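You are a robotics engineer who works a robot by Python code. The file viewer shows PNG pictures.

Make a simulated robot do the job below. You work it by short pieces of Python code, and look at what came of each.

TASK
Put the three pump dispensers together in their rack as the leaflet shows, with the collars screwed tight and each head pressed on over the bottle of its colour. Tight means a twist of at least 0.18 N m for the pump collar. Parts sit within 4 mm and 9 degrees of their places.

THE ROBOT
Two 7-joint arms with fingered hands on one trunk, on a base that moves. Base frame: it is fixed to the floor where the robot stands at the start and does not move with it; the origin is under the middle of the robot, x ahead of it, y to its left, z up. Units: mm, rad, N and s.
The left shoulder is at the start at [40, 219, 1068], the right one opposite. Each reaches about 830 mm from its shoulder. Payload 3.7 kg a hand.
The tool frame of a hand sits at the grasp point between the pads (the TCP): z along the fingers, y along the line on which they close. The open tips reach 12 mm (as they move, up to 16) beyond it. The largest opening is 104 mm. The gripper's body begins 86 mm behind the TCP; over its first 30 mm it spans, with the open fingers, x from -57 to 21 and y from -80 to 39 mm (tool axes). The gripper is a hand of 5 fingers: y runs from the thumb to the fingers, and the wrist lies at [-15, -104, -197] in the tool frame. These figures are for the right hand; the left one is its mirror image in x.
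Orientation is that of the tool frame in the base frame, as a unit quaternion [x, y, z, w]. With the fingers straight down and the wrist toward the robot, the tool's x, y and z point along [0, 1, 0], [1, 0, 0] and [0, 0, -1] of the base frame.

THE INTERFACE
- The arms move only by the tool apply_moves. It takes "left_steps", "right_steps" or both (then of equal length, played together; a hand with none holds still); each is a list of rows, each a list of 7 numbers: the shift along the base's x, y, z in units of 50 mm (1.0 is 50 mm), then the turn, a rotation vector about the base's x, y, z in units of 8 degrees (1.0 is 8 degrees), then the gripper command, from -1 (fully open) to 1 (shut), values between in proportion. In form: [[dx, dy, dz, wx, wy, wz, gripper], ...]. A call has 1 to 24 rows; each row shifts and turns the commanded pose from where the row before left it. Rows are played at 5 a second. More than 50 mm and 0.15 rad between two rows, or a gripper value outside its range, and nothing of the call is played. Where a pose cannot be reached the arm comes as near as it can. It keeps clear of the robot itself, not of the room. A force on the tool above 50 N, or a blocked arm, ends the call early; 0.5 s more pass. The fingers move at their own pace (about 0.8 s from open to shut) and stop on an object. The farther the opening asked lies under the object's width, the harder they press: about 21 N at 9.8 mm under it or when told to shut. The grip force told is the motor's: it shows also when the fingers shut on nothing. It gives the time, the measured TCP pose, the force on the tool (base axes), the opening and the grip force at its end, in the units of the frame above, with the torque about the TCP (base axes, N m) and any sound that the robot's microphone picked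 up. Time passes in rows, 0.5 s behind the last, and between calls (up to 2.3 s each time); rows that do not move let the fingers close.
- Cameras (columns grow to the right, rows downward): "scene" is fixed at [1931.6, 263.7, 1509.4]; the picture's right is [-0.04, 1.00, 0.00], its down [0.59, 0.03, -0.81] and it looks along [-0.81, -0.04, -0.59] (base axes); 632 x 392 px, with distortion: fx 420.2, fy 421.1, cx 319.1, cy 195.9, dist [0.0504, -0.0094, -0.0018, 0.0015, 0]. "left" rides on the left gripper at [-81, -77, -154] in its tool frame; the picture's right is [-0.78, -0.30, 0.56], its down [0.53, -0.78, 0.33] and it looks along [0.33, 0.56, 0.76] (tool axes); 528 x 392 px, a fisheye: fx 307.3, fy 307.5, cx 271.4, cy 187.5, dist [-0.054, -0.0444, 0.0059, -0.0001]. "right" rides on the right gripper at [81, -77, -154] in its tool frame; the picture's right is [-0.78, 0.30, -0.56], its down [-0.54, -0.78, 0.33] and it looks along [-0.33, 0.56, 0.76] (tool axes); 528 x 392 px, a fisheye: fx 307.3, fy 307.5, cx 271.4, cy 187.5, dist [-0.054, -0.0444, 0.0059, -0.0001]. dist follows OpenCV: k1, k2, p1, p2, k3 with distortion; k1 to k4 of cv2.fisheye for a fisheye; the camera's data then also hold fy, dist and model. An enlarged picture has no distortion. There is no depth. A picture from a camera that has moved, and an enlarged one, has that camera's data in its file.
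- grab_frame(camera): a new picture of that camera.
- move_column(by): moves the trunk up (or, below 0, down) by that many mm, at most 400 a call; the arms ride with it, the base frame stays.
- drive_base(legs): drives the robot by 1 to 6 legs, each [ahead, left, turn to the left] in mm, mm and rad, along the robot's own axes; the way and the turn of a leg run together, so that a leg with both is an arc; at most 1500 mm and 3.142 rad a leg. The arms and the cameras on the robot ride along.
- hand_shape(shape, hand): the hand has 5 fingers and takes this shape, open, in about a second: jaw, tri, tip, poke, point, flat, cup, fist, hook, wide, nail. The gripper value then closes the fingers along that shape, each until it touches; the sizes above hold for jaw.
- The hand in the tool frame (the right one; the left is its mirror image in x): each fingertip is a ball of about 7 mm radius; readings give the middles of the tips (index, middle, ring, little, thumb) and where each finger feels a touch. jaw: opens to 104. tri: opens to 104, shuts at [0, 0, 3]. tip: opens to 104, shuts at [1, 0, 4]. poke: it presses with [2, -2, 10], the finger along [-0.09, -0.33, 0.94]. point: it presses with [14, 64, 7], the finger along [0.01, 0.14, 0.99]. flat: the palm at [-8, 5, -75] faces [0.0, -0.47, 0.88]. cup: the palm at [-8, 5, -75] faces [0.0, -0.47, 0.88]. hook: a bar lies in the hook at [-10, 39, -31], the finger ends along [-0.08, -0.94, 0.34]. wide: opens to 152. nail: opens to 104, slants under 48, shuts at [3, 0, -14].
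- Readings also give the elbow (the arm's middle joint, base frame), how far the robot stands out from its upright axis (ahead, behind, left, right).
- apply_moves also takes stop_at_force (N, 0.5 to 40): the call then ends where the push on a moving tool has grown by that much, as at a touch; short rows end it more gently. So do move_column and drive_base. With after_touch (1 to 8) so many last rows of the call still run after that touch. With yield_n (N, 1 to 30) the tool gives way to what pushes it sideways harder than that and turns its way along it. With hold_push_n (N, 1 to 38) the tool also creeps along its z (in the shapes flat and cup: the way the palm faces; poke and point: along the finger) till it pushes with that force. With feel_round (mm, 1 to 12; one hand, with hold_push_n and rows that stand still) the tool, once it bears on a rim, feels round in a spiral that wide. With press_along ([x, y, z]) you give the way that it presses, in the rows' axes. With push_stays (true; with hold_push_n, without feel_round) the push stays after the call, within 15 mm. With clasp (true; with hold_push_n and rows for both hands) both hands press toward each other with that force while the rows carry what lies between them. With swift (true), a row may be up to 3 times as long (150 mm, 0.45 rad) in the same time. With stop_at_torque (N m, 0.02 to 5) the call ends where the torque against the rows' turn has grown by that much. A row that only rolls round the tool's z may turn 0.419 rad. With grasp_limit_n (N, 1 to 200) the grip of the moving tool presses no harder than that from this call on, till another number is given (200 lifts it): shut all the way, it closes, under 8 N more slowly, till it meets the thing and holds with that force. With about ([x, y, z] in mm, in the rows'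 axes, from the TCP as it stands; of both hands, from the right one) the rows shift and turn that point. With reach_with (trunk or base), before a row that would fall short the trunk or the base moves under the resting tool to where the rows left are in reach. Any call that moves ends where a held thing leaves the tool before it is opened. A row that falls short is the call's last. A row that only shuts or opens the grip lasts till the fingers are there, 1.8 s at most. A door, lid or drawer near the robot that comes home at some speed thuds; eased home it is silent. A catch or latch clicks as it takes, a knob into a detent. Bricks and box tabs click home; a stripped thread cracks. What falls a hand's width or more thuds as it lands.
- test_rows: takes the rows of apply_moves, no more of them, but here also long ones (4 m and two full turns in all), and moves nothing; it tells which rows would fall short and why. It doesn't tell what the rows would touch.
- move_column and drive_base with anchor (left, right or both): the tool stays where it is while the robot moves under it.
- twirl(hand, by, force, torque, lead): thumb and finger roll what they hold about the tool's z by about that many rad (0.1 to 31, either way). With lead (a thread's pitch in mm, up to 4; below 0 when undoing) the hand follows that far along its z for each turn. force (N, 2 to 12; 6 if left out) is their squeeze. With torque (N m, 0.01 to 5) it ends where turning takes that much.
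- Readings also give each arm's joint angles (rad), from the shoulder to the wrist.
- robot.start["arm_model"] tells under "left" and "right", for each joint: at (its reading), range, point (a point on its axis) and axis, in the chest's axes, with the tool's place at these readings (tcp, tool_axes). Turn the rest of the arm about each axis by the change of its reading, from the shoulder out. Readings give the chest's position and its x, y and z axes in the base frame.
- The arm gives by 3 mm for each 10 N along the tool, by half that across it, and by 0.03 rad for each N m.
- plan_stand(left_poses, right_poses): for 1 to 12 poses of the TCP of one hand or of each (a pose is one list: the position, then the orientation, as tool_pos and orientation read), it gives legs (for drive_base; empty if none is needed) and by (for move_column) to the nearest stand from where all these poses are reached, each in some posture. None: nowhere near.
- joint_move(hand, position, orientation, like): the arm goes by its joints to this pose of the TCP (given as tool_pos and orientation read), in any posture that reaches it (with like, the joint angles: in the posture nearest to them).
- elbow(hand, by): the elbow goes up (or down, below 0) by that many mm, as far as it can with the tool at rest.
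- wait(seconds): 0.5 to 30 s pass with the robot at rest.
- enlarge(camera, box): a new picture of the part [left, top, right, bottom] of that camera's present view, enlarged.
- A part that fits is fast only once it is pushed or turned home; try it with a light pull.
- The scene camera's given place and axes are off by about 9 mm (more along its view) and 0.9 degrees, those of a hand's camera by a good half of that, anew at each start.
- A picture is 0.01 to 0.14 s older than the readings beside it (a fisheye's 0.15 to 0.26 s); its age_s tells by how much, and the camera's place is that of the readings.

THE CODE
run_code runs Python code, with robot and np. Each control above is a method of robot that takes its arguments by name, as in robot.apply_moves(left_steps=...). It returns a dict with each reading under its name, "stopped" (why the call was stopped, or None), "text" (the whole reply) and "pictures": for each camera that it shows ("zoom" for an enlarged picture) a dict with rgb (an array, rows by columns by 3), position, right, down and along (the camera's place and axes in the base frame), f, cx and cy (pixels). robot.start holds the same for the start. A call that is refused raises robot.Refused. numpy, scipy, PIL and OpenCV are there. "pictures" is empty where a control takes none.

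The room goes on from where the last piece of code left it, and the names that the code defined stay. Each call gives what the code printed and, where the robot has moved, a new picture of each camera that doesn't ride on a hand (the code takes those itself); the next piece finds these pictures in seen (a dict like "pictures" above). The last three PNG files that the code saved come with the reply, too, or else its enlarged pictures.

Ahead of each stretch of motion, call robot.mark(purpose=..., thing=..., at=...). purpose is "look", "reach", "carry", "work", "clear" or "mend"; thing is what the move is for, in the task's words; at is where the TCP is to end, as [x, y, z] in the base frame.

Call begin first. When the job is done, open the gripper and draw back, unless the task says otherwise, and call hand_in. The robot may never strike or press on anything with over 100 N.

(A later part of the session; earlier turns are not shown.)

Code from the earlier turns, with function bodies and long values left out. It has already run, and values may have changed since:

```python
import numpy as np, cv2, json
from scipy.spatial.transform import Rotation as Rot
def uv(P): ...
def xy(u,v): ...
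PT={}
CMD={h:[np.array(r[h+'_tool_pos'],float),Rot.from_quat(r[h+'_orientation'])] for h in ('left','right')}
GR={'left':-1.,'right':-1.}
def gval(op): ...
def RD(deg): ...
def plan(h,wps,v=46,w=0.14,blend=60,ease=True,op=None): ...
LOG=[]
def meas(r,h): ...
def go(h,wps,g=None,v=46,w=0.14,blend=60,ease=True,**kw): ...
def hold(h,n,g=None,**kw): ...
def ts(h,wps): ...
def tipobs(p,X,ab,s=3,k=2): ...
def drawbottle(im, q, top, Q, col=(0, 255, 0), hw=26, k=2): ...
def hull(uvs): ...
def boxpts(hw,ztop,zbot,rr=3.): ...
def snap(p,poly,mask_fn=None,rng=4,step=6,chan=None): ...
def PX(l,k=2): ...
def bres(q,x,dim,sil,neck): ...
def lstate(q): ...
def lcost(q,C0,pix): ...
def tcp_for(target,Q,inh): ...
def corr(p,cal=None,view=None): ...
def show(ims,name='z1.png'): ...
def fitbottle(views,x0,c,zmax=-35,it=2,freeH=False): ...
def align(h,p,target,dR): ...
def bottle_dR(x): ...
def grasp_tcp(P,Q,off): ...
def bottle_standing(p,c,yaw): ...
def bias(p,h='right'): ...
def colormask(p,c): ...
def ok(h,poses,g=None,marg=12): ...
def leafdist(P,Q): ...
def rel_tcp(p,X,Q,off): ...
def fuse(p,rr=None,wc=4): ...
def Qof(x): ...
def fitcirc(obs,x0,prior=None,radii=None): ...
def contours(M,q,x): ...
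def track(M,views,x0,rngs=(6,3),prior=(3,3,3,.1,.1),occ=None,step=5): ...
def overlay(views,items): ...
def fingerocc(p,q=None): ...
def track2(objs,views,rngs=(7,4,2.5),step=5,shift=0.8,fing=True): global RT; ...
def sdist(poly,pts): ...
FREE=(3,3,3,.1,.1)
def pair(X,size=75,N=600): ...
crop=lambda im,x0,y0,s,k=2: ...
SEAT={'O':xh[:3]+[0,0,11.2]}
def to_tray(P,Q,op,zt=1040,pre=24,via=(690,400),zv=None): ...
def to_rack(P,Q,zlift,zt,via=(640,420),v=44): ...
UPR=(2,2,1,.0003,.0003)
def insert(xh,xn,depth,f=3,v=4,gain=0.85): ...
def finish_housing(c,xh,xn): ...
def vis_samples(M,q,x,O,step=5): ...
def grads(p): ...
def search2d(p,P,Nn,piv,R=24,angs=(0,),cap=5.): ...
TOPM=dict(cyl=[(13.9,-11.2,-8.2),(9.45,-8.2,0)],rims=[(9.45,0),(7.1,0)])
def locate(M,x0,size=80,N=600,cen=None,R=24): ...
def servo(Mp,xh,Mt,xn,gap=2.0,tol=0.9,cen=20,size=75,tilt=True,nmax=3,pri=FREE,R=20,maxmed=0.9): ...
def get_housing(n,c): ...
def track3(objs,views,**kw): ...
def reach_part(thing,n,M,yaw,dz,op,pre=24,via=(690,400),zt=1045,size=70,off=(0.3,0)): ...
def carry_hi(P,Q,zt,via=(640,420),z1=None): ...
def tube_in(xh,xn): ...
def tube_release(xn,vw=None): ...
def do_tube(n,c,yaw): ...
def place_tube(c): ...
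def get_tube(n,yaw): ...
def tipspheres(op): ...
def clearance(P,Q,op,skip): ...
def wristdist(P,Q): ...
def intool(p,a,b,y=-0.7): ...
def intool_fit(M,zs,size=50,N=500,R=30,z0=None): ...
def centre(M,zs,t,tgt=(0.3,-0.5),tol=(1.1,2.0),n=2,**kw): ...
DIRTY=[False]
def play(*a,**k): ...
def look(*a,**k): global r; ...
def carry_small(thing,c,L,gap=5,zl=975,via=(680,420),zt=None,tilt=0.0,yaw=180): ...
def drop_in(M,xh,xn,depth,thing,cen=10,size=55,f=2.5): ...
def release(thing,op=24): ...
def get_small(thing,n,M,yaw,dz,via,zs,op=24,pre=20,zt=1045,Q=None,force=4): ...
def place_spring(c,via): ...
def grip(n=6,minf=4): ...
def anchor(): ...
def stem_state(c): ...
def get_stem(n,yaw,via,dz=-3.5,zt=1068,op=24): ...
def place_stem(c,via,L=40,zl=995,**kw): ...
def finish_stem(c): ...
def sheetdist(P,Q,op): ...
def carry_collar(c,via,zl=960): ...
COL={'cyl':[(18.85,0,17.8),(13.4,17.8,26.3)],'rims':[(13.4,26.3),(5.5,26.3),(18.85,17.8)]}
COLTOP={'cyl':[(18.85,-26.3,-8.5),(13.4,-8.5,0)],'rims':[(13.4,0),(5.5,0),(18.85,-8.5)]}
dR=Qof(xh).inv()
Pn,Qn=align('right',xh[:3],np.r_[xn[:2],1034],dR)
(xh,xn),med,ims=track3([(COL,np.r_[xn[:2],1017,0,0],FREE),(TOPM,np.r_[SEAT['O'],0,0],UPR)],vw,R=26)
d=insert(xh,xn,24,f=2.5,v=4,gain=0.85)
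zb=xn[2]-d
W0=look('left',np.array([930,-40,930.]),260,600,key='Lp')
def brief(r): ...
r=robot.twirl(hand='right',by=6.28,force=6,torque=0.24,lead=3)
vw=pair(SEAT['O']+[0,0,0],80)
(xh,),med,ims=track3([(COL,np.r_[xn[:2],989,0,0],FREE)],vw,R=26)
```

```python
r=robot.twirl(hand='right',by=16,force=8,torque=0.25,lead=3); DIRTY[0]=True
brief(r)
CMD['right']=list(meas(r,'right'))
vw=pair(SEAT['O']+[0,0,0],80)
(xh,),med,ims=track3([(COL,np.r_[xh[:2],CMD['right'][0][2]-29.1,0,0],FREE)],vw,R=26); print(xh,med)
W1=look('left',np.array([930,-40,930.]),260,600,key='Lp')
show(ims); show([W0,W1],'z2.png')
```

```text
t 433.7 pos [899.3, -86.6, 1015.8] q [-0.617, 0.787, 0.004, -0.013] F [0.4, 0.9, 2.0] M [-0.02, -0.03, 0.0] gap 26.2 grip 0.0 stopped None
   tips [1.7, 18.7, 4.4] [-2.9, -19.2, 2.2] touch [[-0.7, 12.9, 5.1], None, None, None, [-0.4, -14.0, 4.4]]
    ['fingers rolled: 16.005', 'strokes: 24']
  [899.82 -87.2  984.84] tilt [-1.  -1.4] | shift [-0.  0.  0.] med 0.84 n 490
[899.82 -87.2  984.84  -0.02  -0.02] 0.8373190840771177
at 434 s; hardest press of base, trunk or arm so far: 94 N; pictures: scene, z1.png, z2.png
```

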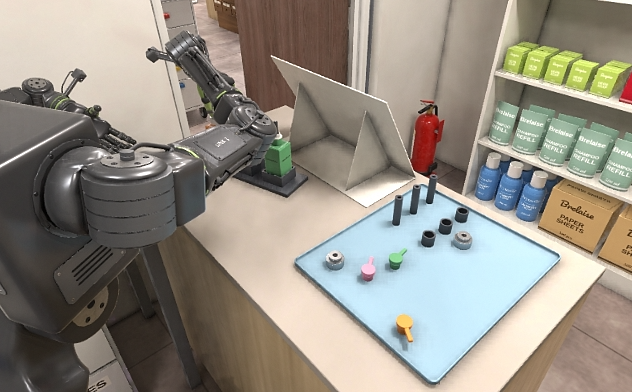

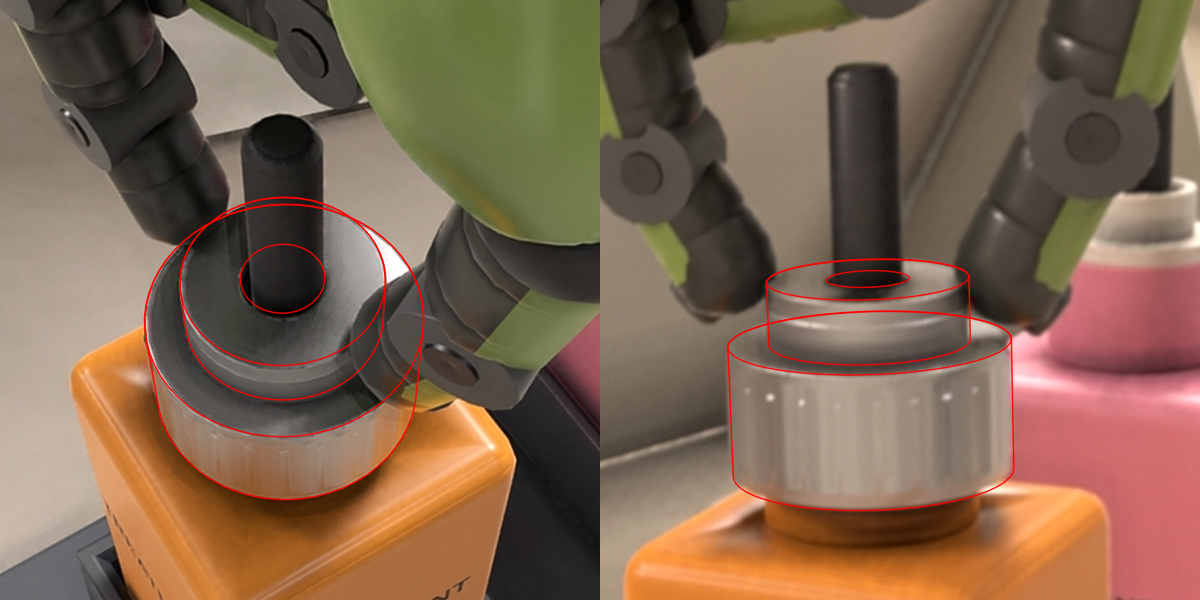

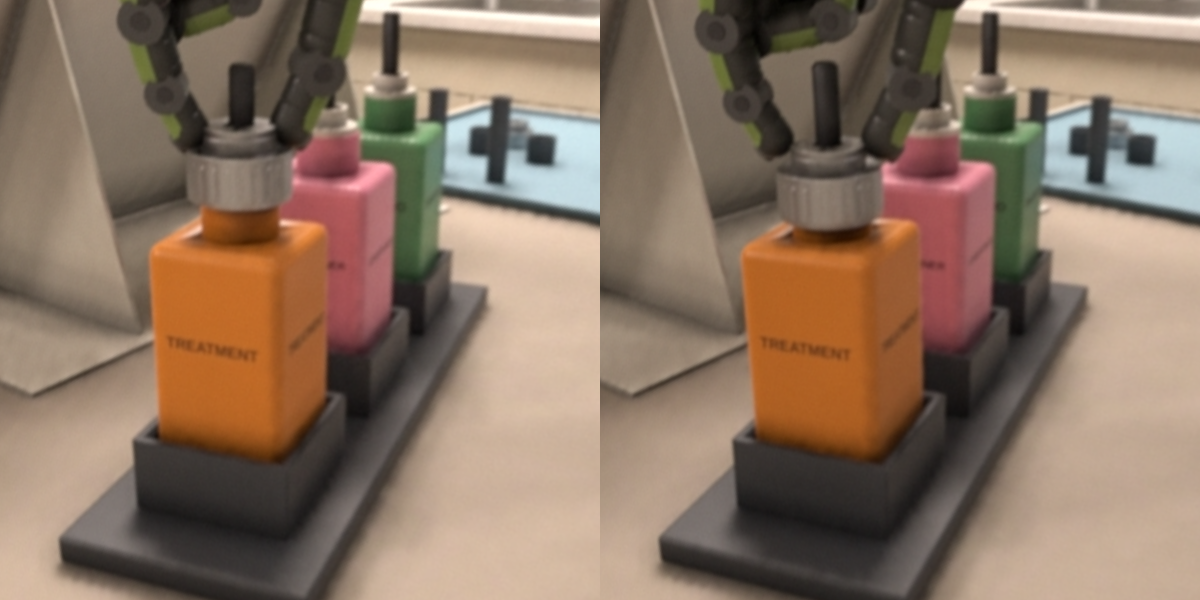

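```python
GR['right']=gval(30)
for c in 'OPG':
    for y in [240,225,210,195,150,135,120,105,90]:
        P=np.r_[SEAT[c][:2],998]
        print(c,y,round(leafdist(P,RD(y))),ts('right',[(np.r_[SEAT[c][:2],1060],RD(180)),(P,RD(180)),(P,RD(y))]))
```

```text
O 240 106 every row is in reach
O 225 123 every row is in reach
O 210 114 every row is in reach
O 195 108 every row is in reach
O 150 107 every row is in reach
O 135 107 every row is in reach
O 120 107 every row is in reach
O 105 110 right hand would fall short: row 3 (row 3: joint 2 at its end (1 is at the shoulder); short by 2.0 mm and 0.105 rad; no clear posture reaches the last pose from here; it 
O 90 116 right hand would fall short: row 3 (row 3: joint 2 at its end (1 is at the shoulder); short by 1.0 mm and 0.367 rad; no clear posture reaches the last pose from here; it 
P 240 79 every row is in reach
P 225 89 every row is in reach
P 210 81 every row is in reach
P 195 77 every row is in reach
P 150 76 every row is in reach
P 135 76 every row is in reach
P 120 75 every row is in reach
P 105 78 every row is in reach
P 90 85 every row is in reach
G 240 51 every row is in reach
G 225 60 every row is in reach
G 210 52 every row is in reach
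G 195 48 every row is in reach
G 150 46 every row is in reach
G 135 47 every row is in reach
G 120 46 every row is in reach
G 105 49 every row is in reach
G 90 56 every row is in reach
at 434 s; hardest press of base, trunk or arm so far: 94 N; pictures: scene
```

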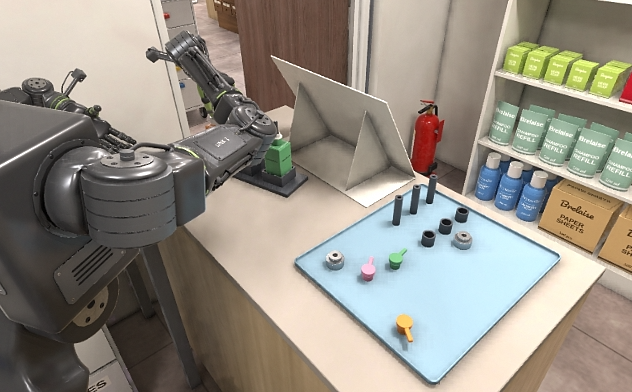

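```python
robot.mark(purpose='reach',thing='pump collar',at=[901.8,-87,998.5])
p=CMD['right'][0]
GR['right']=gval(40)
go('right',[(p+[1,0,14],None),(np.r_[902,-87,1056],RD(205))],g=gval(40),v=20,blend=10)
r=robot.hand_shape(shape='tri',hand='right'); GR['right']=-1.0
print(r['right_fingertips'],r['right_finger_gap'])
DIRTY[0]=True
vw=pair(SEAT['O']+[0,0,0],100)
(xc,),med,ims=track3([(COL,np.r_[902,-87,984.8,0,0],(3,3,3,.005,.005))],vw,R=26); print(xc,med)
show(ims)
```

```text
[8 rows] t=436.3 pos=[ 901.2  -85.7 1055.3] err=[-0.8  1.3 -0.7] rot_err=[ 1.  2. -2.] F=[-0.3, -0.3, -0.3] M=[0.01, 0.01, -0.02] gap=42.5 grip=0.0 elbow=[1234.   98. 1148.]
[[7.4, 58.1, 2.7], [-9.1, 53.3, 3.2], [-24.6, -6.9, -55.7], [-35.5, -8.0, -61.8], [0.3, -57.6, 2.8]] 100.9
  [901.93 -88.25 984.21] tilt [-0.   0.2] | shift [-0.  0.  0.] med 0.67 n 578
[901.93 -88.25 984.21  -0.     0.  ] 0.6684917752483923
at 438 s; hardest press of base, trunk or arm so far: 94 N; pictures: scene, z1.png
```

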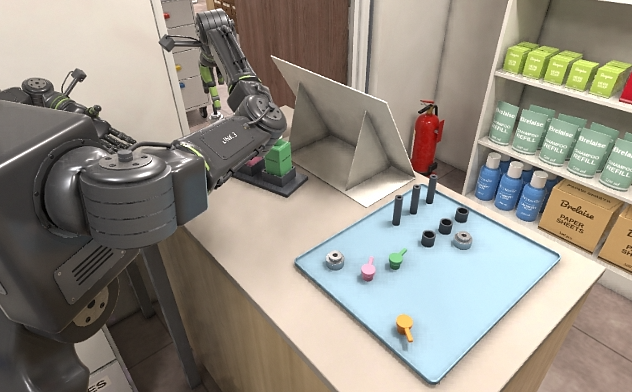

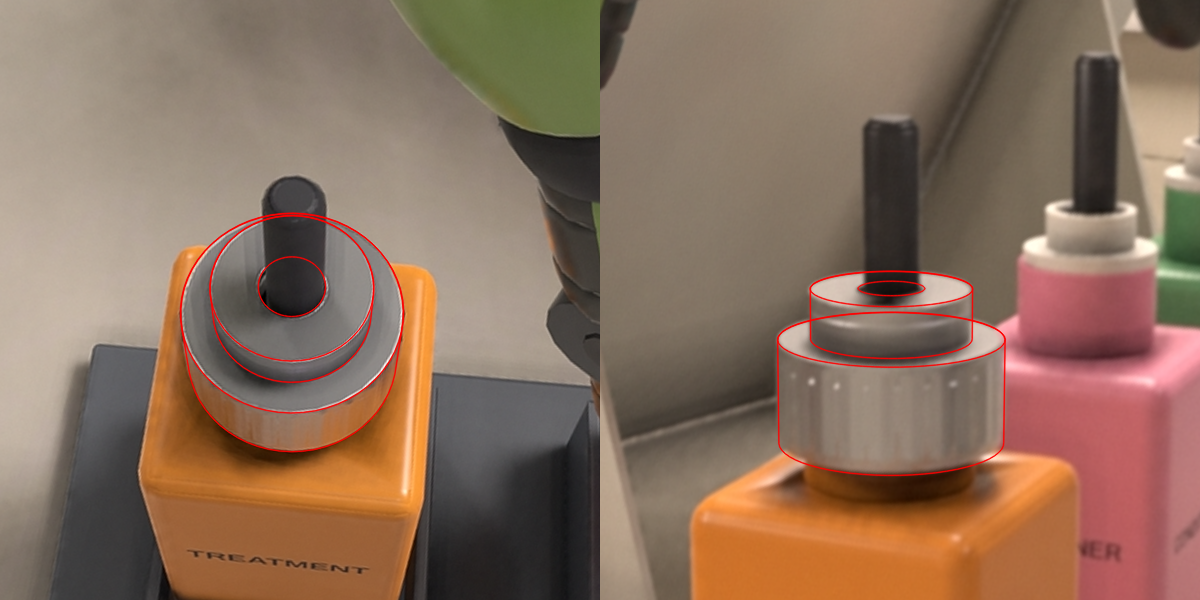

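```python
C=xc[:3].copy(); Qg=RD(205)
b=bias(vw[0])
Pg=grasp_tcp(np.r_[C[:2],998.8],Qg,[-0.3,-3.5,0])+b*[1,1,0]
print(Pg,b)
go('right',[(Pg+[0,0,30],Qg),(Pg,None)],g=gval(58),v=14,blend=10)
print(r['right_fingertips'])
t,med,im,p=intool_fit(COLTOP,1010.5,size=80)
show([im,look('left',SEAT['O'],100,500,key='Lp')])
```

```text
[899.17 -89.96 998.8 ] [ 0.28  0.04 -0.3 ]
[6 rows] t=439.4 pos=[899.2 -89.  998.4] err=[ 0.03  0.96 -0.4 ] rot_err=[ 2.  3. -2.] F=[0.5, -0.9, 0.0] M=[0.01, -0.03, -0.01] gap=57.6 grip=0.1 elbow=[1241.   97. 1114.]
[[9.2, 35.8, 4.4], [-8.8, 36.2, 4.1], [-24.6, -6.9, -55.7], [-35.5, -8.0, -61.8], [0.3, -37.6, 3.0]]
  in tool [ -1.07  -2.73 -12.09] med 0.45
at 440 s; hardest press of base, trunk or arm so far: 94 N; pictures: scene, z1.png
```

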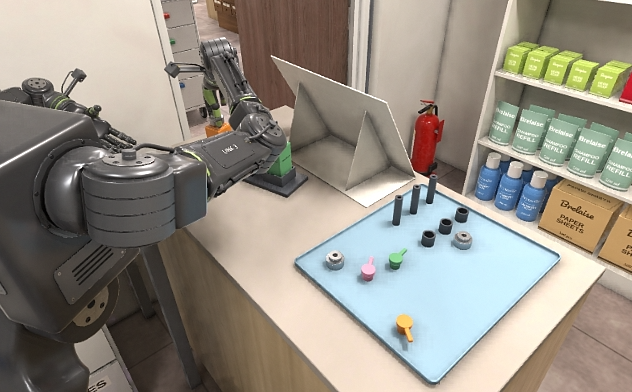

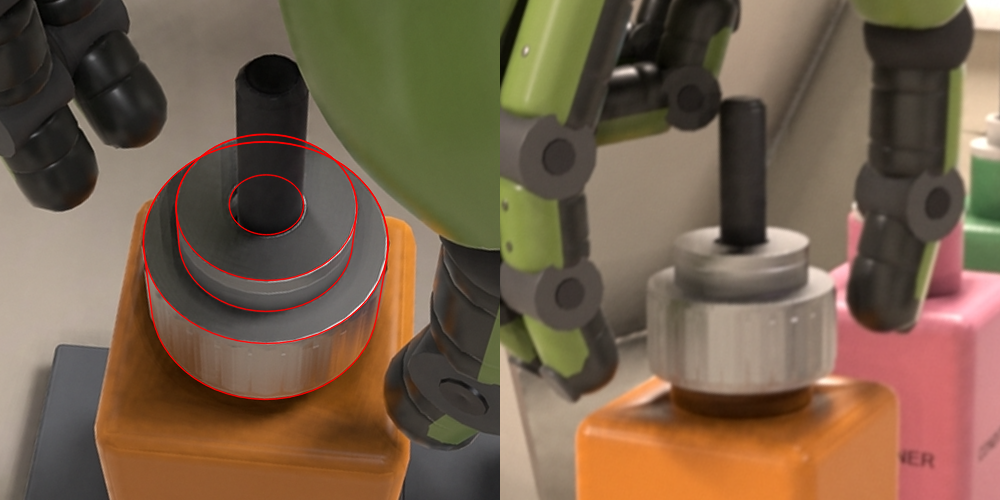

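```python
robot.mark(purpose='work',thing='pump collar',at=CMD['right'][0].tolist())
hold('right',2,g=1,grasp_limit_n=12)
r=robot.wait(seconds=0.6); DIRTY[0]=False
print(r['right_fingertips'],r['right_touch'],r['right_mean force'],r['right_moment'],r['right_gripper_force'])
t,med,im,p=intool_fit(COLTOP,1010.5,size=80)
show([im,look('left',SEAT['O'],100,500,key='Lp')])
```

```text
[2 rows] t=441.8 pos=[899.4 -89.  998.6] err=[ 0.23  0.96 -0.2 ] rot_err=[ 3.  5. -2.] F=[0.0, -0.2, -0.5] M=[0.0, 0.0, 0.0] gap=28.5 grip=8.6 elbow=[1241.   97. 1114.]
[[9.2, 20.0, 3.5], [-9.0, 19.0, 4.5], [-23.7, -6.4, -63.4], [-36.1, -7.0, -68.5], [0.5, -24.2, 2.8]] [[7.3, 14.8, 4.2], [-5.3, 14.6, 4.2], None, None, [1.5, -19.6, 2.8]] [-0.17, 0.01, 0.15] [0.0, 0.02, -0.05] 10.0
  in tool [ -0.4   -1.02 -12.01] med 0.49
at 443 s; hardest press of base, trunk or arm so far: 94 N; pictures: scene, z1.png
```

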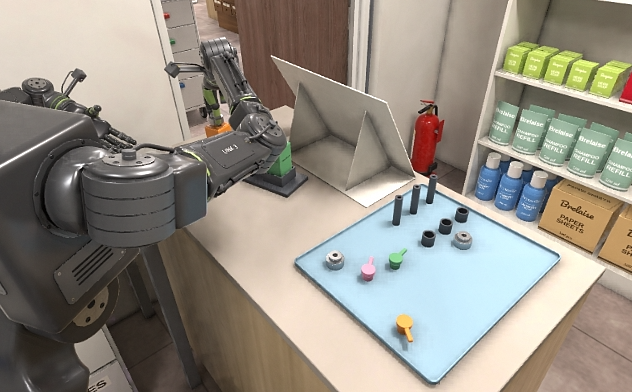

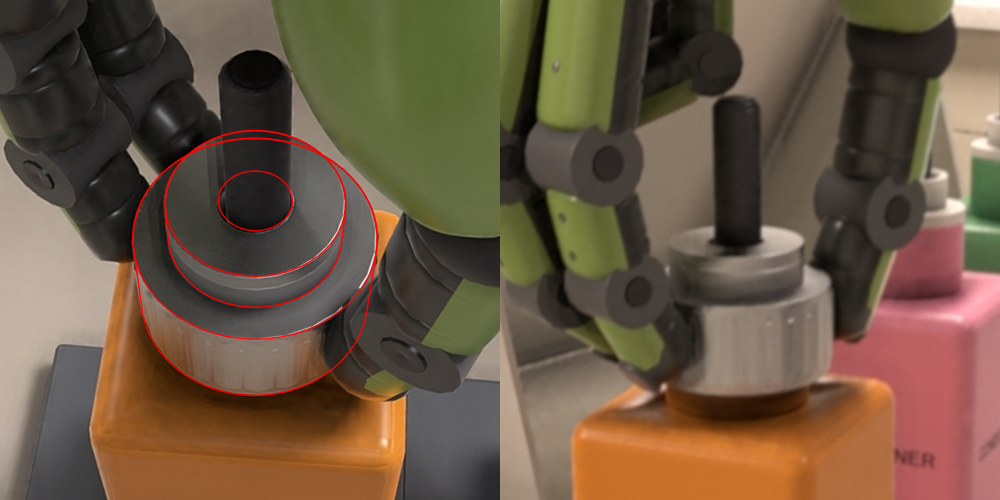

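```python
def yawof(Q): y=Q.apply([0,1,0]); return np.degrees(np.arctan2(y[1],y[0]))%360
def mz(n=4):
    global r
    out=[]
    for i in range(n):
        r=robot.wait(seconds=0.5); out.append(r['right_moment']+r['right_mean force'])
    DIRTY[0]=False; return np.mean(out,0)
def screw(ang,tq,step=0.06,cen=(0,-1.5,0),lead=3):
    P,Q=CMD['right']; C=P+Q.apply(cen); n=int(np.ceil(ang/step)); poses=[]; y0=yawof(meas(r,'right')[1])
    for k in range(1,n+1):
        a=ang*k/n; R=Rot.from_rotvec([0,0,-a]); poses.append((C+R.apply(P-C)-[0,0,lead*a/6.283],R*Q))
    play('right',poses,g=1,stop_at_torque=tq)
    print('   turned',round(y0-yawof(meas(r,'right')[1]),1),'tips',r['right_fingertips'][:2],r['right_fingertips'][4],'touch',r.get('right_touch'))
screw(1.4,0.24)
print(mz(2))
vw=pair(SEAT['O']+[0,0,0],100)
(xc,),med,ims=track3([(COL,np.r_[902,-87,984.2,0,0],FREE)],vw,R=26); print(xc,med)
W1=look('left',np.array([930,-40,930.]),260,600,key='Lp')
show(ims); show([W0,W1],'z2.png')
```

```text
[24 rows] t=444.3 pos=[899.1 -88.8 997.5] err=[0. 0. 0.] rot_err=[0. 0. 0.] F=[-0.5, -0.3, 0.1] M=[-0.04, 0.04, 0.3] gap=27.3 grip=12.0 elbow=[1242.   95. 1113.]
    ['stopped in row 5 (right hand): the torque grew by the amount asked; the commanded pose is now the measured one']
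   turned 13.9 tips [[9.6, 18.7, 4.9], [-7.6, 20.3, 4.2]] [-2.7, -24.6, 2.9] touch [[7.9, 14.2, 4.1], [-7.3, 15.1, 4.4], None, None, [-1.0, -20.0, 1.6]]
[-0.03  0.01  0.29  0.12  0.69  0.06]
  [900.98 -88.27 985.19] tilt [-0.1  0.5] | shift [-0.  0.  0.] med 0.85 n 389
[900.98 -88.27 985.19  -0.     0.01] 0.8480939649374721
at 445 s; hardest press of base, trunk or arm so far: 94 N; pictures: scene, z1.png, z2.png
```

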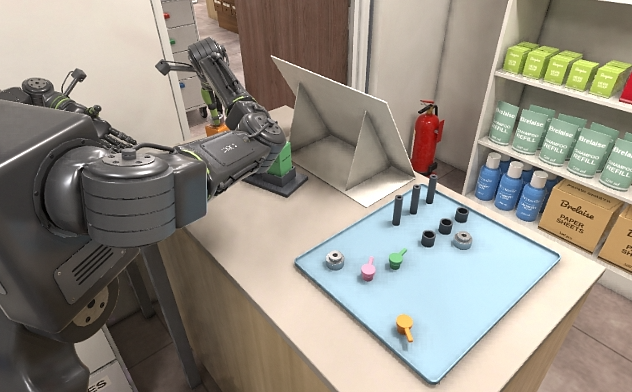

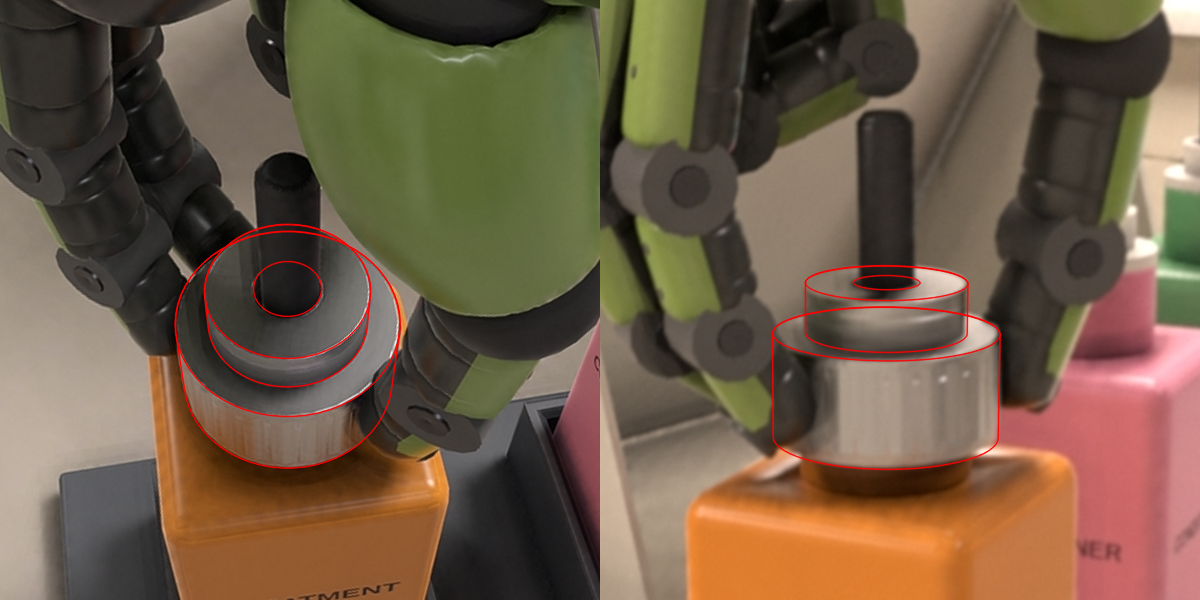

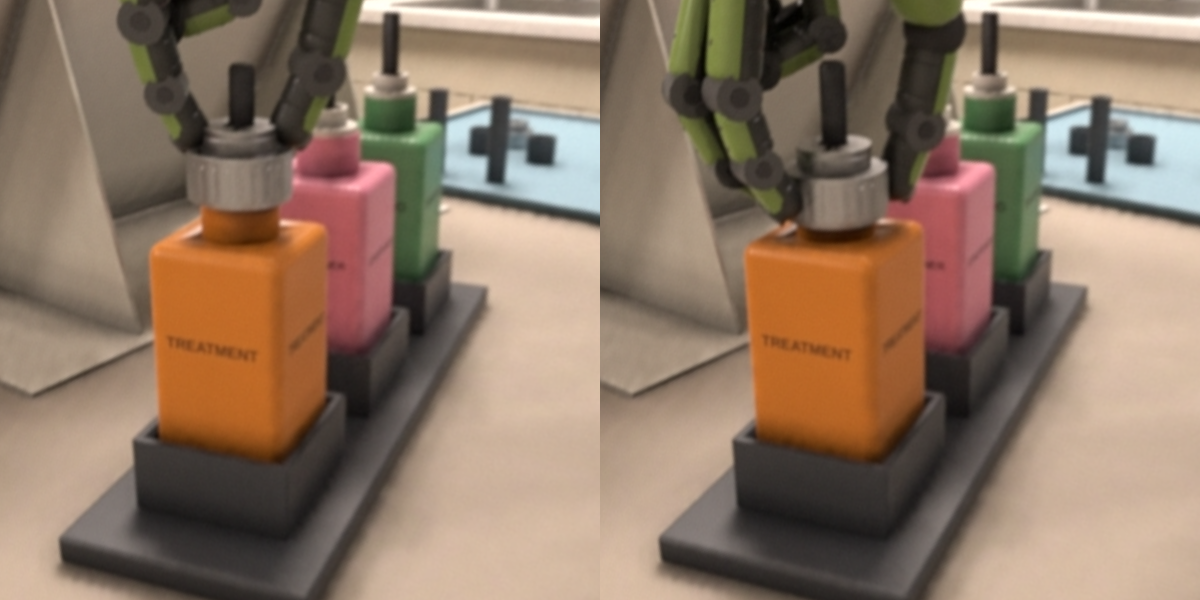

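```python
def off_collar(op=58):
    p=CMD['right'][0]
    robot.mark(purpose='clear',thing='pump collar',at=[p[0],p[1],1066])
    hold('right',1,g=gval(op),quiet=True)
    go('right',[(np.r_[p[:2],1068],None)],v=25,quiet=True)
off_collar()
r=robot.hand_shape(shape='tip',hand='right'); GR['right']=-1.0
print(r['right_fingertips'])
Pg,Qg,med,im,x=reach_part('pump collar','cB',COLTOP,170,3.0,40,pre=18,via=(600,450),size=80,zt=1068)
print(PT['cB'],x,Pg); show([im])
```

```text
[[0.3, 54.9, 3.7], [-9.0, -3.9, -43.3], [-25.3, -6.9, -55.0], [-35.6, -8.0, -61.9], [0.2, -58.8, 1.4]]
leaflet clearance 118
[15 rows] t=453.2 pos=[1299.8  245.9  911.7] err=[-0.8  -0.24  0.17] rot_err=[ 3. -3. -2.] F=[0.6, -0.5, 0.4] M=[0.0, 0.02, 0.01] gap=40.1 grip=0.1 elbow=[1652.  294. 1260.]
  [1300.78  245.76  890.53] tilt [-0. -0.] | shift [-0.  0.  0.] med 1.06 n 277
  moved by [ 0.23 -0.09] bias [0.11 0.03 0.  ]
[1300.55  245.84  890.53] [1300.78  245.76  890.53   -0.     -0.  ] [1300.94  246.08  893.53]
at 454 s; hardest press of base, trunk or arm so far: 94 N; pictures: scene, z1.png
```

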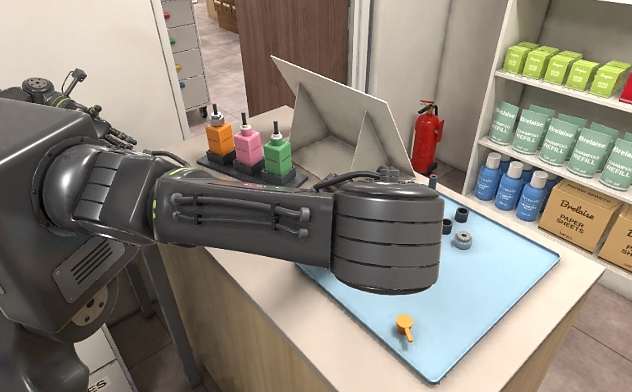

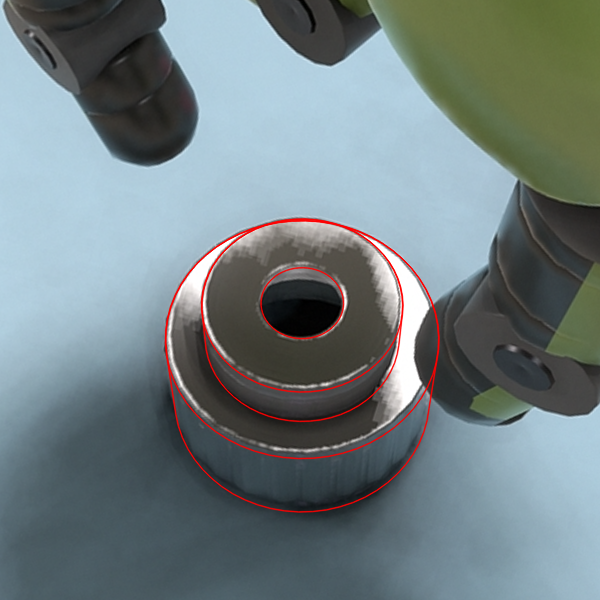

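```python
Pg[2]=892.8
go('right',[(Pg,Qg)],v=9)
t,med,im,p=intool_fit(COLTOP,890.0,size=70)
t,im2=centre(COLTOP,890.0,t,size=70,tol=(1.1,2.2))
grip(6,4)
t,med,im3,p=intool_fit(COLTOP,890.0,size=70)
show([im,im3])
```

```text
[4 rows] t=454.8 pos=[1300.3  245.9  893. ] err=[-0.64 -0.18  0.2 ] rot_err=[ 1. -2. -2.] F=[0.3, -0.1, 0.3] M=[0.0, -0.04, 0.01] gap=40.1 grip=0.0 elbow=[1646.  299. 1250.]
  in tool [-0.12 -0.36  2.91] med 0.73
   grip 6.1 gap 21.9 tips [1.6, 16.1, 3.9] [0.0, -20.3, 2.7] touch [[1.2, 10.9, 4.2], None, None, None, [0.0, -14.4, 4.0]]
  in tool [ 0.02 -1.91  2.97] med 0.91
at 457 s; hardest press of base, trunk or arm so far: 94 N; pictures: scene, z1.png
```

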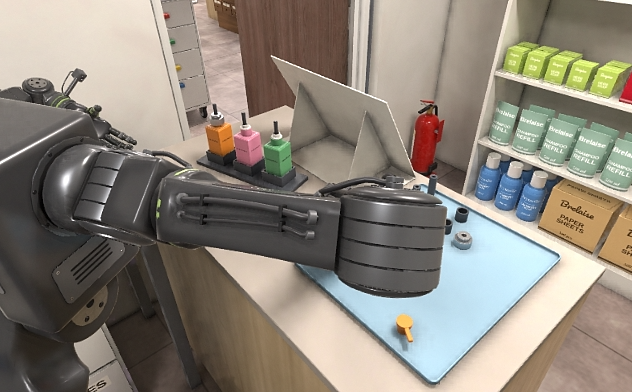

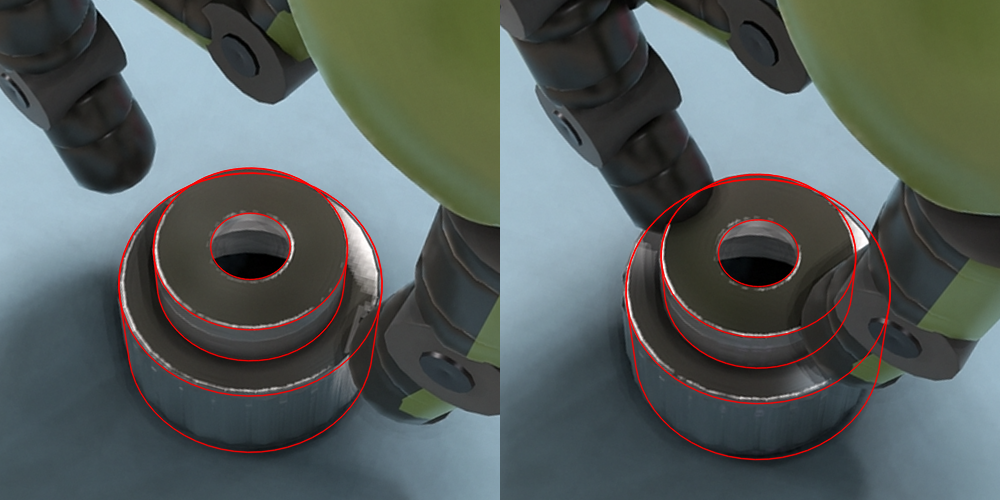

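```python
def carry_collar(c,via,zl=960):
    Qp=Rot.from_rotvec([0,0.024,0])*RD(180); Pp=grasp_tcp(SEAT[c]+[0,0,36],Qp,[0.3,-2.0,29.1]); zt=Pp[2]+12
    robot.mark(purpose='carry',thing='pump collar',at=(Pp-[0,0,52]).tolist())
    p=CMD['right'][0]; Qm=Rot.from_rotvec((Qp*CMD['right'][1].inv()).as_rotvec()*0.45)*CMD['right'][1]
    wps=[(np.r_[p[:2],zl],None),(np.r_[xy(*via),zt-3],Qm),(np.r_[Pp[:2],zt],Qp),(Pp,None)]
    poses=plan('right',wps,v=42,blend=[25,70,10])
    for P,Q in poses:
        for k in 'OPG':
            if np.linalg.norm(P[:2]-SEAT[k][:2])<45: assert P[2]>1071.5,(P,k)
    play('right',ok('right',poses))
    vw=pair(SEAT[c]+[0,0,27],90)
    (xh,xn),med,ims=track3([(COL,np.r_[SEAT[c]+[0,0,36],0,0],FREE),(TOPM,np.r_[SEAT[c],0,0],UPR)],vw,R=26); print('  off',xh[:3]-xn[:3])
    return xh,xn,med,ims
print([uv(SEAT[k]) for k in 'OPG'])
xh,xn,med,ims=carry_collar('P',(590,400)); print(xh,xn); show(ims)
```

```text
[array([196.19, 419.59]), array([290.5, 388.1]), array([387.29, 358.54])]
leaflet clearance 87
[15 rows] t=458.4 pos=[1300.1  247.1  928.5] err=[0. 0. 0.] rot_err=[0. 0. 0.] F=[-0.3, 0.5, 0.4] M=[-0.05, 0.02, -0.03] gap=4.6 grip=0.0 elbow=[1658.  293. 1267.]
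    ['stopped in row 3 (right hand): the held thing left the tool; the commanded pose is now the measured one']
Traceback (most recent call last):
  File "code135", line 11, in carry_collar
    vw=pair(SEAT[c]+[0,0,27],90)
  File "code73", line 2, in pair
    def pair(X,size=75,N=600): return [look('right',X,size,N),look('left',X,size,N,key='Lp')]
                                       ~~~~^^^^^^^^^^^^^^^^^^
  File "code101", line 9, in look
    return _look(*a,**k)
  File "code51", line 14, in look
    z=robot.enlarge(camera=cam,box=[int(lo[0]),int(lo[1]),int(hi[0]),int(hi[1])])['pictures']['zoom']; tag(z,cam,par,par['key'])
      ~~~~~~~~~~~~~^^^^^^^^^^^^^^^^^^^^^^^^^^^^^^^^^^^^^^^^^^^^^^^^^^^^^^^^^^^^^^
Refused: -90 is not a number from 0 to 392
at 459 s; hardest press of base, trunk or arm so far: 94 N; pictures: scene
```

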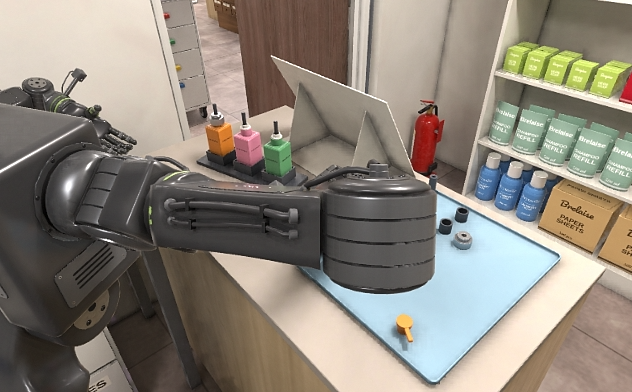

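```python
print([l for l in r['text'].split('\n') if not l.startswith('left_')])
x,med,p,im=locate(COLTOP,np.r_[PT['cB'][:2],890,0,0],size=110,R=30); print(x,x[:2]-PT['cB'][:2])
show([im,p['rgb']])
```

```text
['time: 458.9', 'right_tool_pos: [1300.6, 247.2, 928.1]', 'right_orientation: [-0.642, 0.767, 0.0, 0.002]', 'right_contact_force: [0.9, 0.3, 0.5]', 'right_mean force: [-0.09, -0.07, -0.06]', 'right_moment: [0.01, 0.02, -0.02]', 'right_finger_gap: 0.1', 'right_gripper_force: 5.8', 'right_shape: tip', 'right_fingertips: [[0.7, 4.9, 4.8], [-8.5, -4.4, -46.9], [-24.0, -7.0, -54.6], [-35.5, -9.9, -61.9], [0.4, -7.2, 4.2]]', 'right_joint angles: [0.621, 1.902, -1.089, 2.337, 0.937, -0.534, 0.817]', 'right_elbow: [1657.7, 293.2, 1266.6]', 'trunk travel left (down, up): [-430.0, 42.0]', 'robot x, y, heading: [1513.8, -215.1, 2.868]', 'stands out: [517.0, 323.0, 553.0, 594.0]', 'chest position: [1513.0, -214.2, 1192.1]', 'chest axes: [[-0.9625, 0.2712, -0.001], [-0.2712, -0.9625, 0.0001], [-0.0009, 0.0004, 1.0]]', 'hardest press of base, trunk or arm so far: 94 N', 'stops so far: 1']
  [1298.91  246.82  890.  ] tilt [-0. -0.] | shift [ 0. -0.  0.] med 0.81 n 232
[1298.91  246.82  890.     -0.     -0.  ] [-1.64  0.97]
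at 459 s; hardest press of base, trunk or arm so far: 94 N; pictures: z1.png
```

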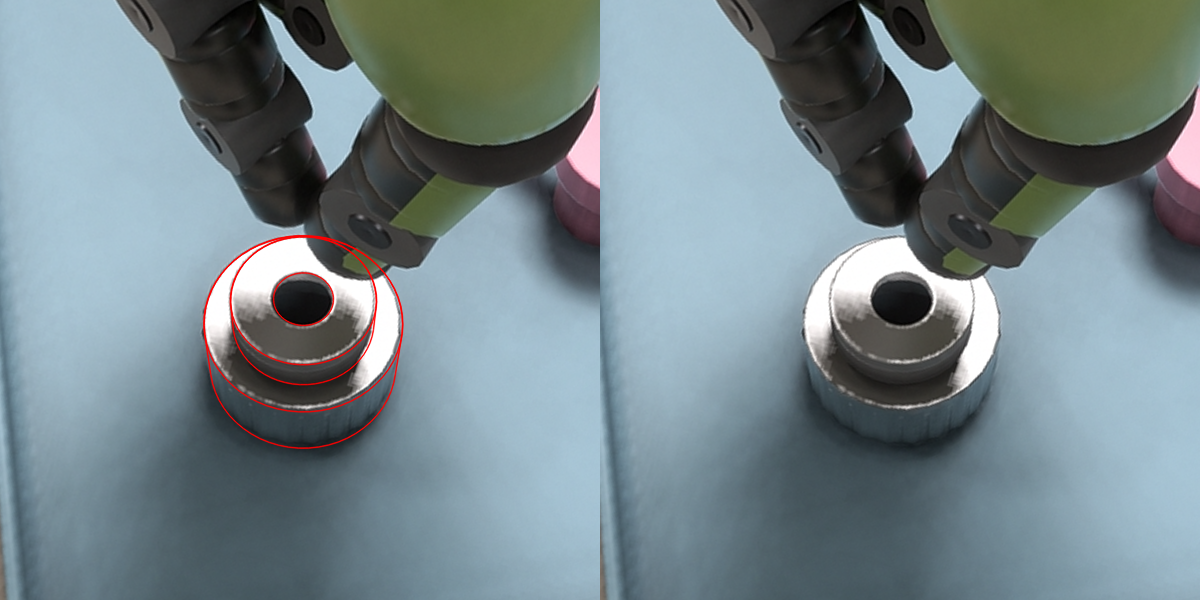

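```python
Qg=RD(170); Pg=grasp_tcp(np.r_[x[:2],879.8],Qg,[-0.2,-1.5,0])+bias(p)*[1,1,0]
robot.mark(purpose='mend',thing='pump collar',at=Pg.tolist())
r=robot.hand_shape(shape='tri',hand='right'); GR['right']=-1.0
go('right',[(Pg+[0,0,20],Qg),(Pg,None)],g=gval(56),v=14,blend=10)
t,med,im,p=intool_fit(COLTOP,890.0,size=80)
show([im])
```

```text
[6 rows] t=461.6 pos=[1298.5  246.1  878.8] err=[ 1.64 -0.78 -1.  ] rot_err=[ 1. -2. -4.] F=[1.1, 1.3, -0.4] M=[-0.01, -0.02, 0.02] gap=55.9 grip=0.0 elbow=[1644.  303. 1235.]
  in tool [  0.04  -0.61 -10.36] med 0.7
at 462 s; hardest press of base, trunk or arm so far: 94 N; pictures: scene, z1.png
```

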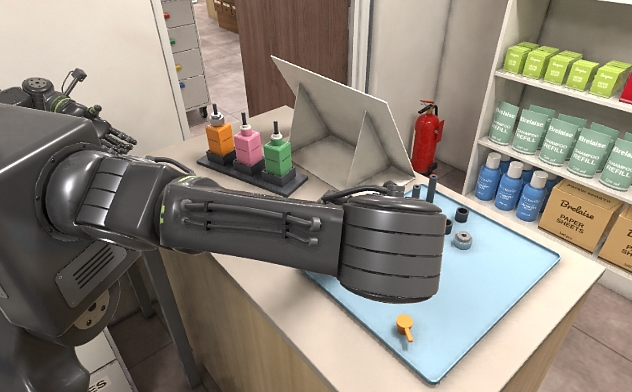

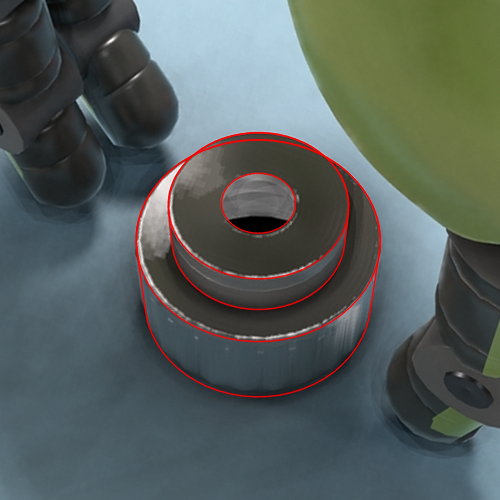

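```python
grip(10,7)
t,med,im,p=intool_fit(COLTOP,890.0,size=80)
show([im])
for c in 'PG':
    for y in [255,270,285,300,90,75,60]:
        P=np.r_[SEAT[c][:2],1003]
        print(c,y,round(leafdist(P,RD(y))),ts('right',[(np.r_[SEAT[c][:2],1060],RD(180)),(P,RD(180)),(P,RD(y))]))
for j in robot.start['arm_model']['right']['joints'] if 'joints' in robot.start['arm_model']['right'] else [robot.start['arm_model']['right']]: print(j)
```

```text
grip 9.6 gap 28.6 tips [9.0, 20.7, 3.9] [0.7, -24.9, 3.2] touch [[6.9, 14.9, 3.0], [-7.6, 16.1, 3.8], None, None, [0.3, -19.8, 3.2]]
  in tool [ -0.28  -0.7  -10.37] med 0.67
P 255 62 every row is in reach
P 270 48 every row is in reach
P 285 39 right hand would fall short: row 3 (row 3: joint 4 at its end (1 is at the shoulder); short by 2.0 mm and 0.209 rad; no clear posture reaches the last pose from here; it 
P 300 36 right hand would fall short: row 3 (row 3: the arm is stretched; short by 2.0 mm and 0.471 rad; no clear posture reaches the last pose from here; it does with the base 10
P 90 86 every row is in reach
P 75 95 every row is in reach
P 60 76 right hand would fall short: row 3 (row 3: joint 2 at its end (1 is at the shoulder); short by 1.0 mm and 0.227 rad; no clear posture reaches the last pose from here; it 
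G 255 41 every row is in reach
G 270 30 every row is in reach
G 285 24 every row is in reach
G 300 22 right hand would fall short: row 3 (row 3: joint 4 at its end (1 is at the shoulder); short by 2.0 mm and 0.157 rad; no clear posture reaches the last pose from here; it 
G 90 56 every row is in reach
G 75 66 every row is in reach
G 60 48 every row is in reach
{'at': [1.68546, 0.74194, -0.86778, 1.99264, -1.81602, 2.00748, -2.0834], 'range': [[-1.15192, 2.96706], [-0.40143, 2.56563], [-2.56563, 2.56563], [0.03491, 2.51327], [-2.86234, 2.86234], [-2.00713, 2.00713], [-3.00197, 3.00197]], 'point': [[38.0, -150.7, 0.6], [38.0, -219.2, 0.6], [107.6, -283.5, 8.8], [278.9, -422.3, 41.9], [305.1, -356.1, 105.9], [324.7, -198.8, 226.5], [358.0, -198.8, 182.7]], 'axis': [[0.0, -1.0, -0.0001], [0.1164, 0.0001, -0.9932], [0.7322, -0.6757, 0.0857], [-0.5227, -0.4767, 0.7068], [0.0986, 0.7897, 0.6055], [-0.6946, 0.4904, -0.5264], [0.6041, 0.0001, -0.7969]], 'slides': [False, False, False, False, False, False, False], 'tcp': [429.7, -183.8, 29.5], 'tool_axes': [[-0.0002, 1.0, 0.0], [1.0, 0.0002, 0.0028], [0.0028, 0.0, -1.0]]}
at 464 s; hardest press of base, trunk or arm so far: 94 N; pictures: scene, z1.png
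```

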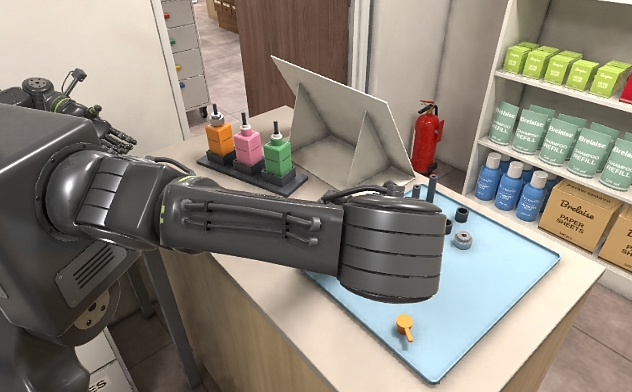

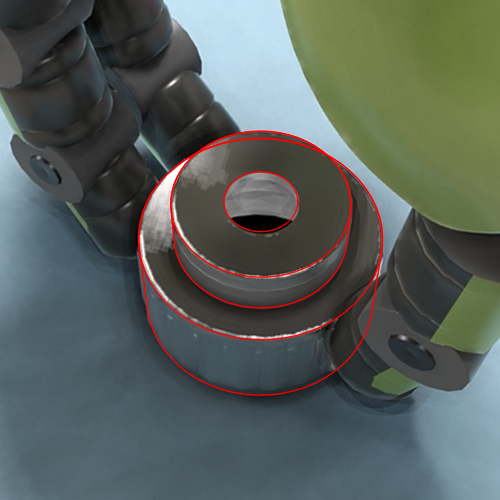

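```python
def carry_collar(c,via,zl=960,yaw=200,tz=15.9):
    Qp=RD(yaw); Pp=grasp_tcp(SEAT[c]+[0,0,36],Qp,[-0.3,-0.9,tz]); zt=Pp[2]+14
    robot.mark(purpose='carry',thing='pump collar',at=(Pp-[0,0,52]).tolist())
    p=CMD['right'][0]; Qm=Rot.from_rotvec((Qp*CMD['right'][1].inv()).as_rotvec()*0.45)*CMD['right'][1]
    wps=[(np.r_[p[:2],zl],None),(np.r_[xy(*via),zt-3],Qm),(np.r_[Pp[:2],zt],Qp),(Pp,None)]
    poses=plan('right',wps,v=42,blend=[25,70,10])
    for P,Q in poses:
        for k in 'OPG':
            if np.linalg.norm(P[:2]-SEAT[k][:2])<70: assert P[2]>Pp[2]-1,(P,k)
    play('right',ok('right',poses))
    assert not r['stopped']
    vw=pair(SEAT[c]+[0,0,27],90)
    (xh,xn),med,ims=track3([(COL,np.r_[SEAT[c]+[0,0,36],0,0],FREE),(TOPM,np.r_[SEAT[c],0,0],UPR)],vw,R=26); print('  off',xh[:3]-xn[:3])
    return xh,xn,med,ims
xh,xn,med,ims=carry_collar('P',(590,400)); print(xh,xn); show(ims); print(r['right_fingertips'],r['right_touch'])
```

```text
leaflet clearance 87
[16 rows] t=468.5 pos=[ 951.    -1.1 1057.2] err=[ 3.23 -1.82 -1.6 ] rot_err=[ 4. -1. -4.] F=[-0.9, -0.3, 0.2] M=[0.0, 0.0, 0.02] gap=28.8 grip=10.4 elbow=[1277.  174. 1120.]
  [ 950.11    0.48 1040.33] tilt [-1.7  1.9] | [ 949.99    0.31 1006.78] tilt [-0.  0.] | shift [ 1.91 -0.16 -1.43] med 0.55 n 716
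  off [ 0.13  0.17 33.55]
[ 950.11    0.48 1040.33   -0.03    0.03] [ 949.99    0.31 1006.78   -0.      0.  ]
[[8.5, 19.3, 4.4], [-9.2, 20.3, 4.2], [-25.1, -3.9, -64.9], [-36.8, -6.4, -71.1], [0.7, -24.9, 3.2]] [[7.6, 16.5, 3.2], [-8.6, 16.3, 2.6], None, None, [-0.4, -20.1, 3.0]]
at 469 s; hardest press of base, trunk or arm so far: 94 N; pictures: scene, z1.png
```

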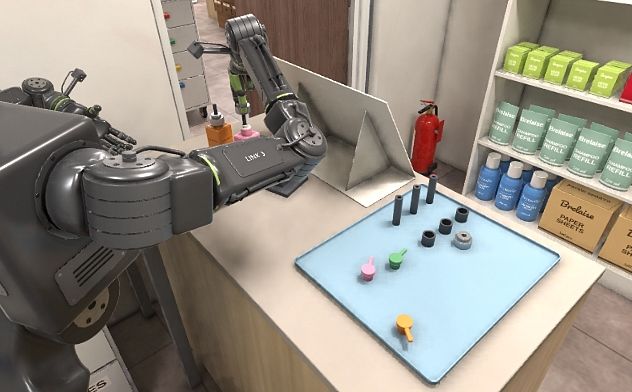

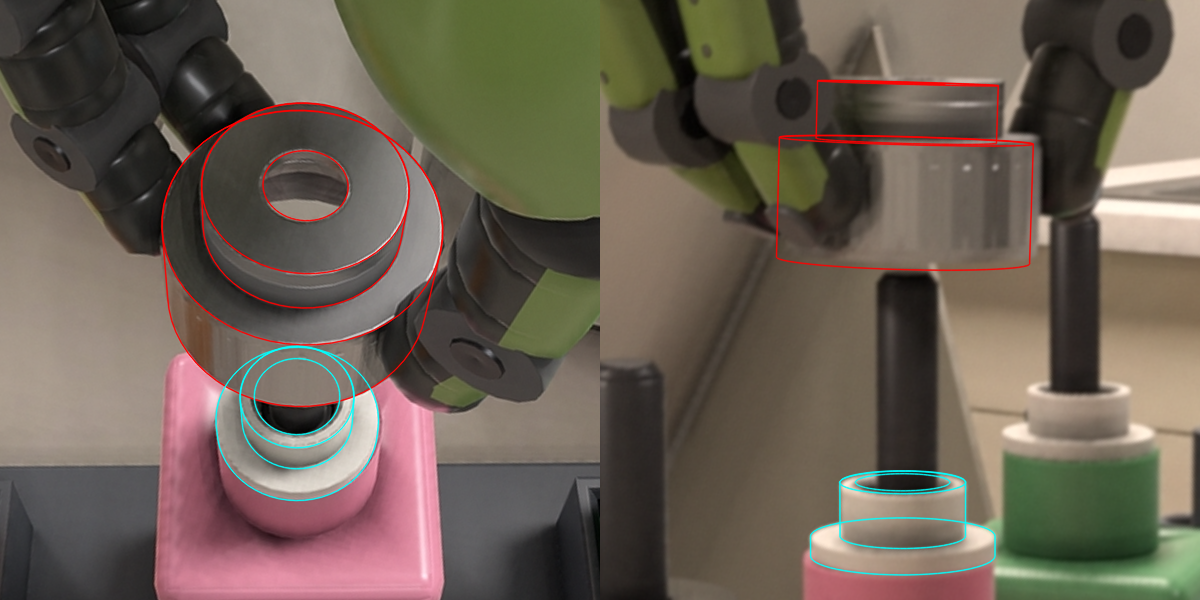

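```python
e=r['right_tool_pos']-CMD['right'][0]; CMD['right'][0]=CMD['right'][0]+e*0.8; LOG.clear()
vw=pair(SEAT['P']+[0,0,27],90)
(xh,xn),med,ims=track3([(COL,np.r_[951,0.5,1041,0,0],(3,3,3,.004,.004)),(TOPM,np.r_[950,0.3,1006.8,0,0],UPR)],vw,R=26,rngs=(4,3,2)); print('  off',xh[:3]-xn[:3])
big=look('left',np.array([951,0.5,1052.]),60,700,key='Lp')
show(ims); show([big],'z2.png')
```

```text
[ 950.79    0.36 1040.7 ] tilt [-0.1  0.1] | [ 950.03   -0.16 1006.83] tilt [-0.  0.] | shift [ 0.43  0.36 -0.14] med 0.67 n 685
  off [ 0.76  0.51 33.87]
at 469 s; hardest press of base, trunk or arm so far: 94 N; pictures: z1.png, z2.png
```

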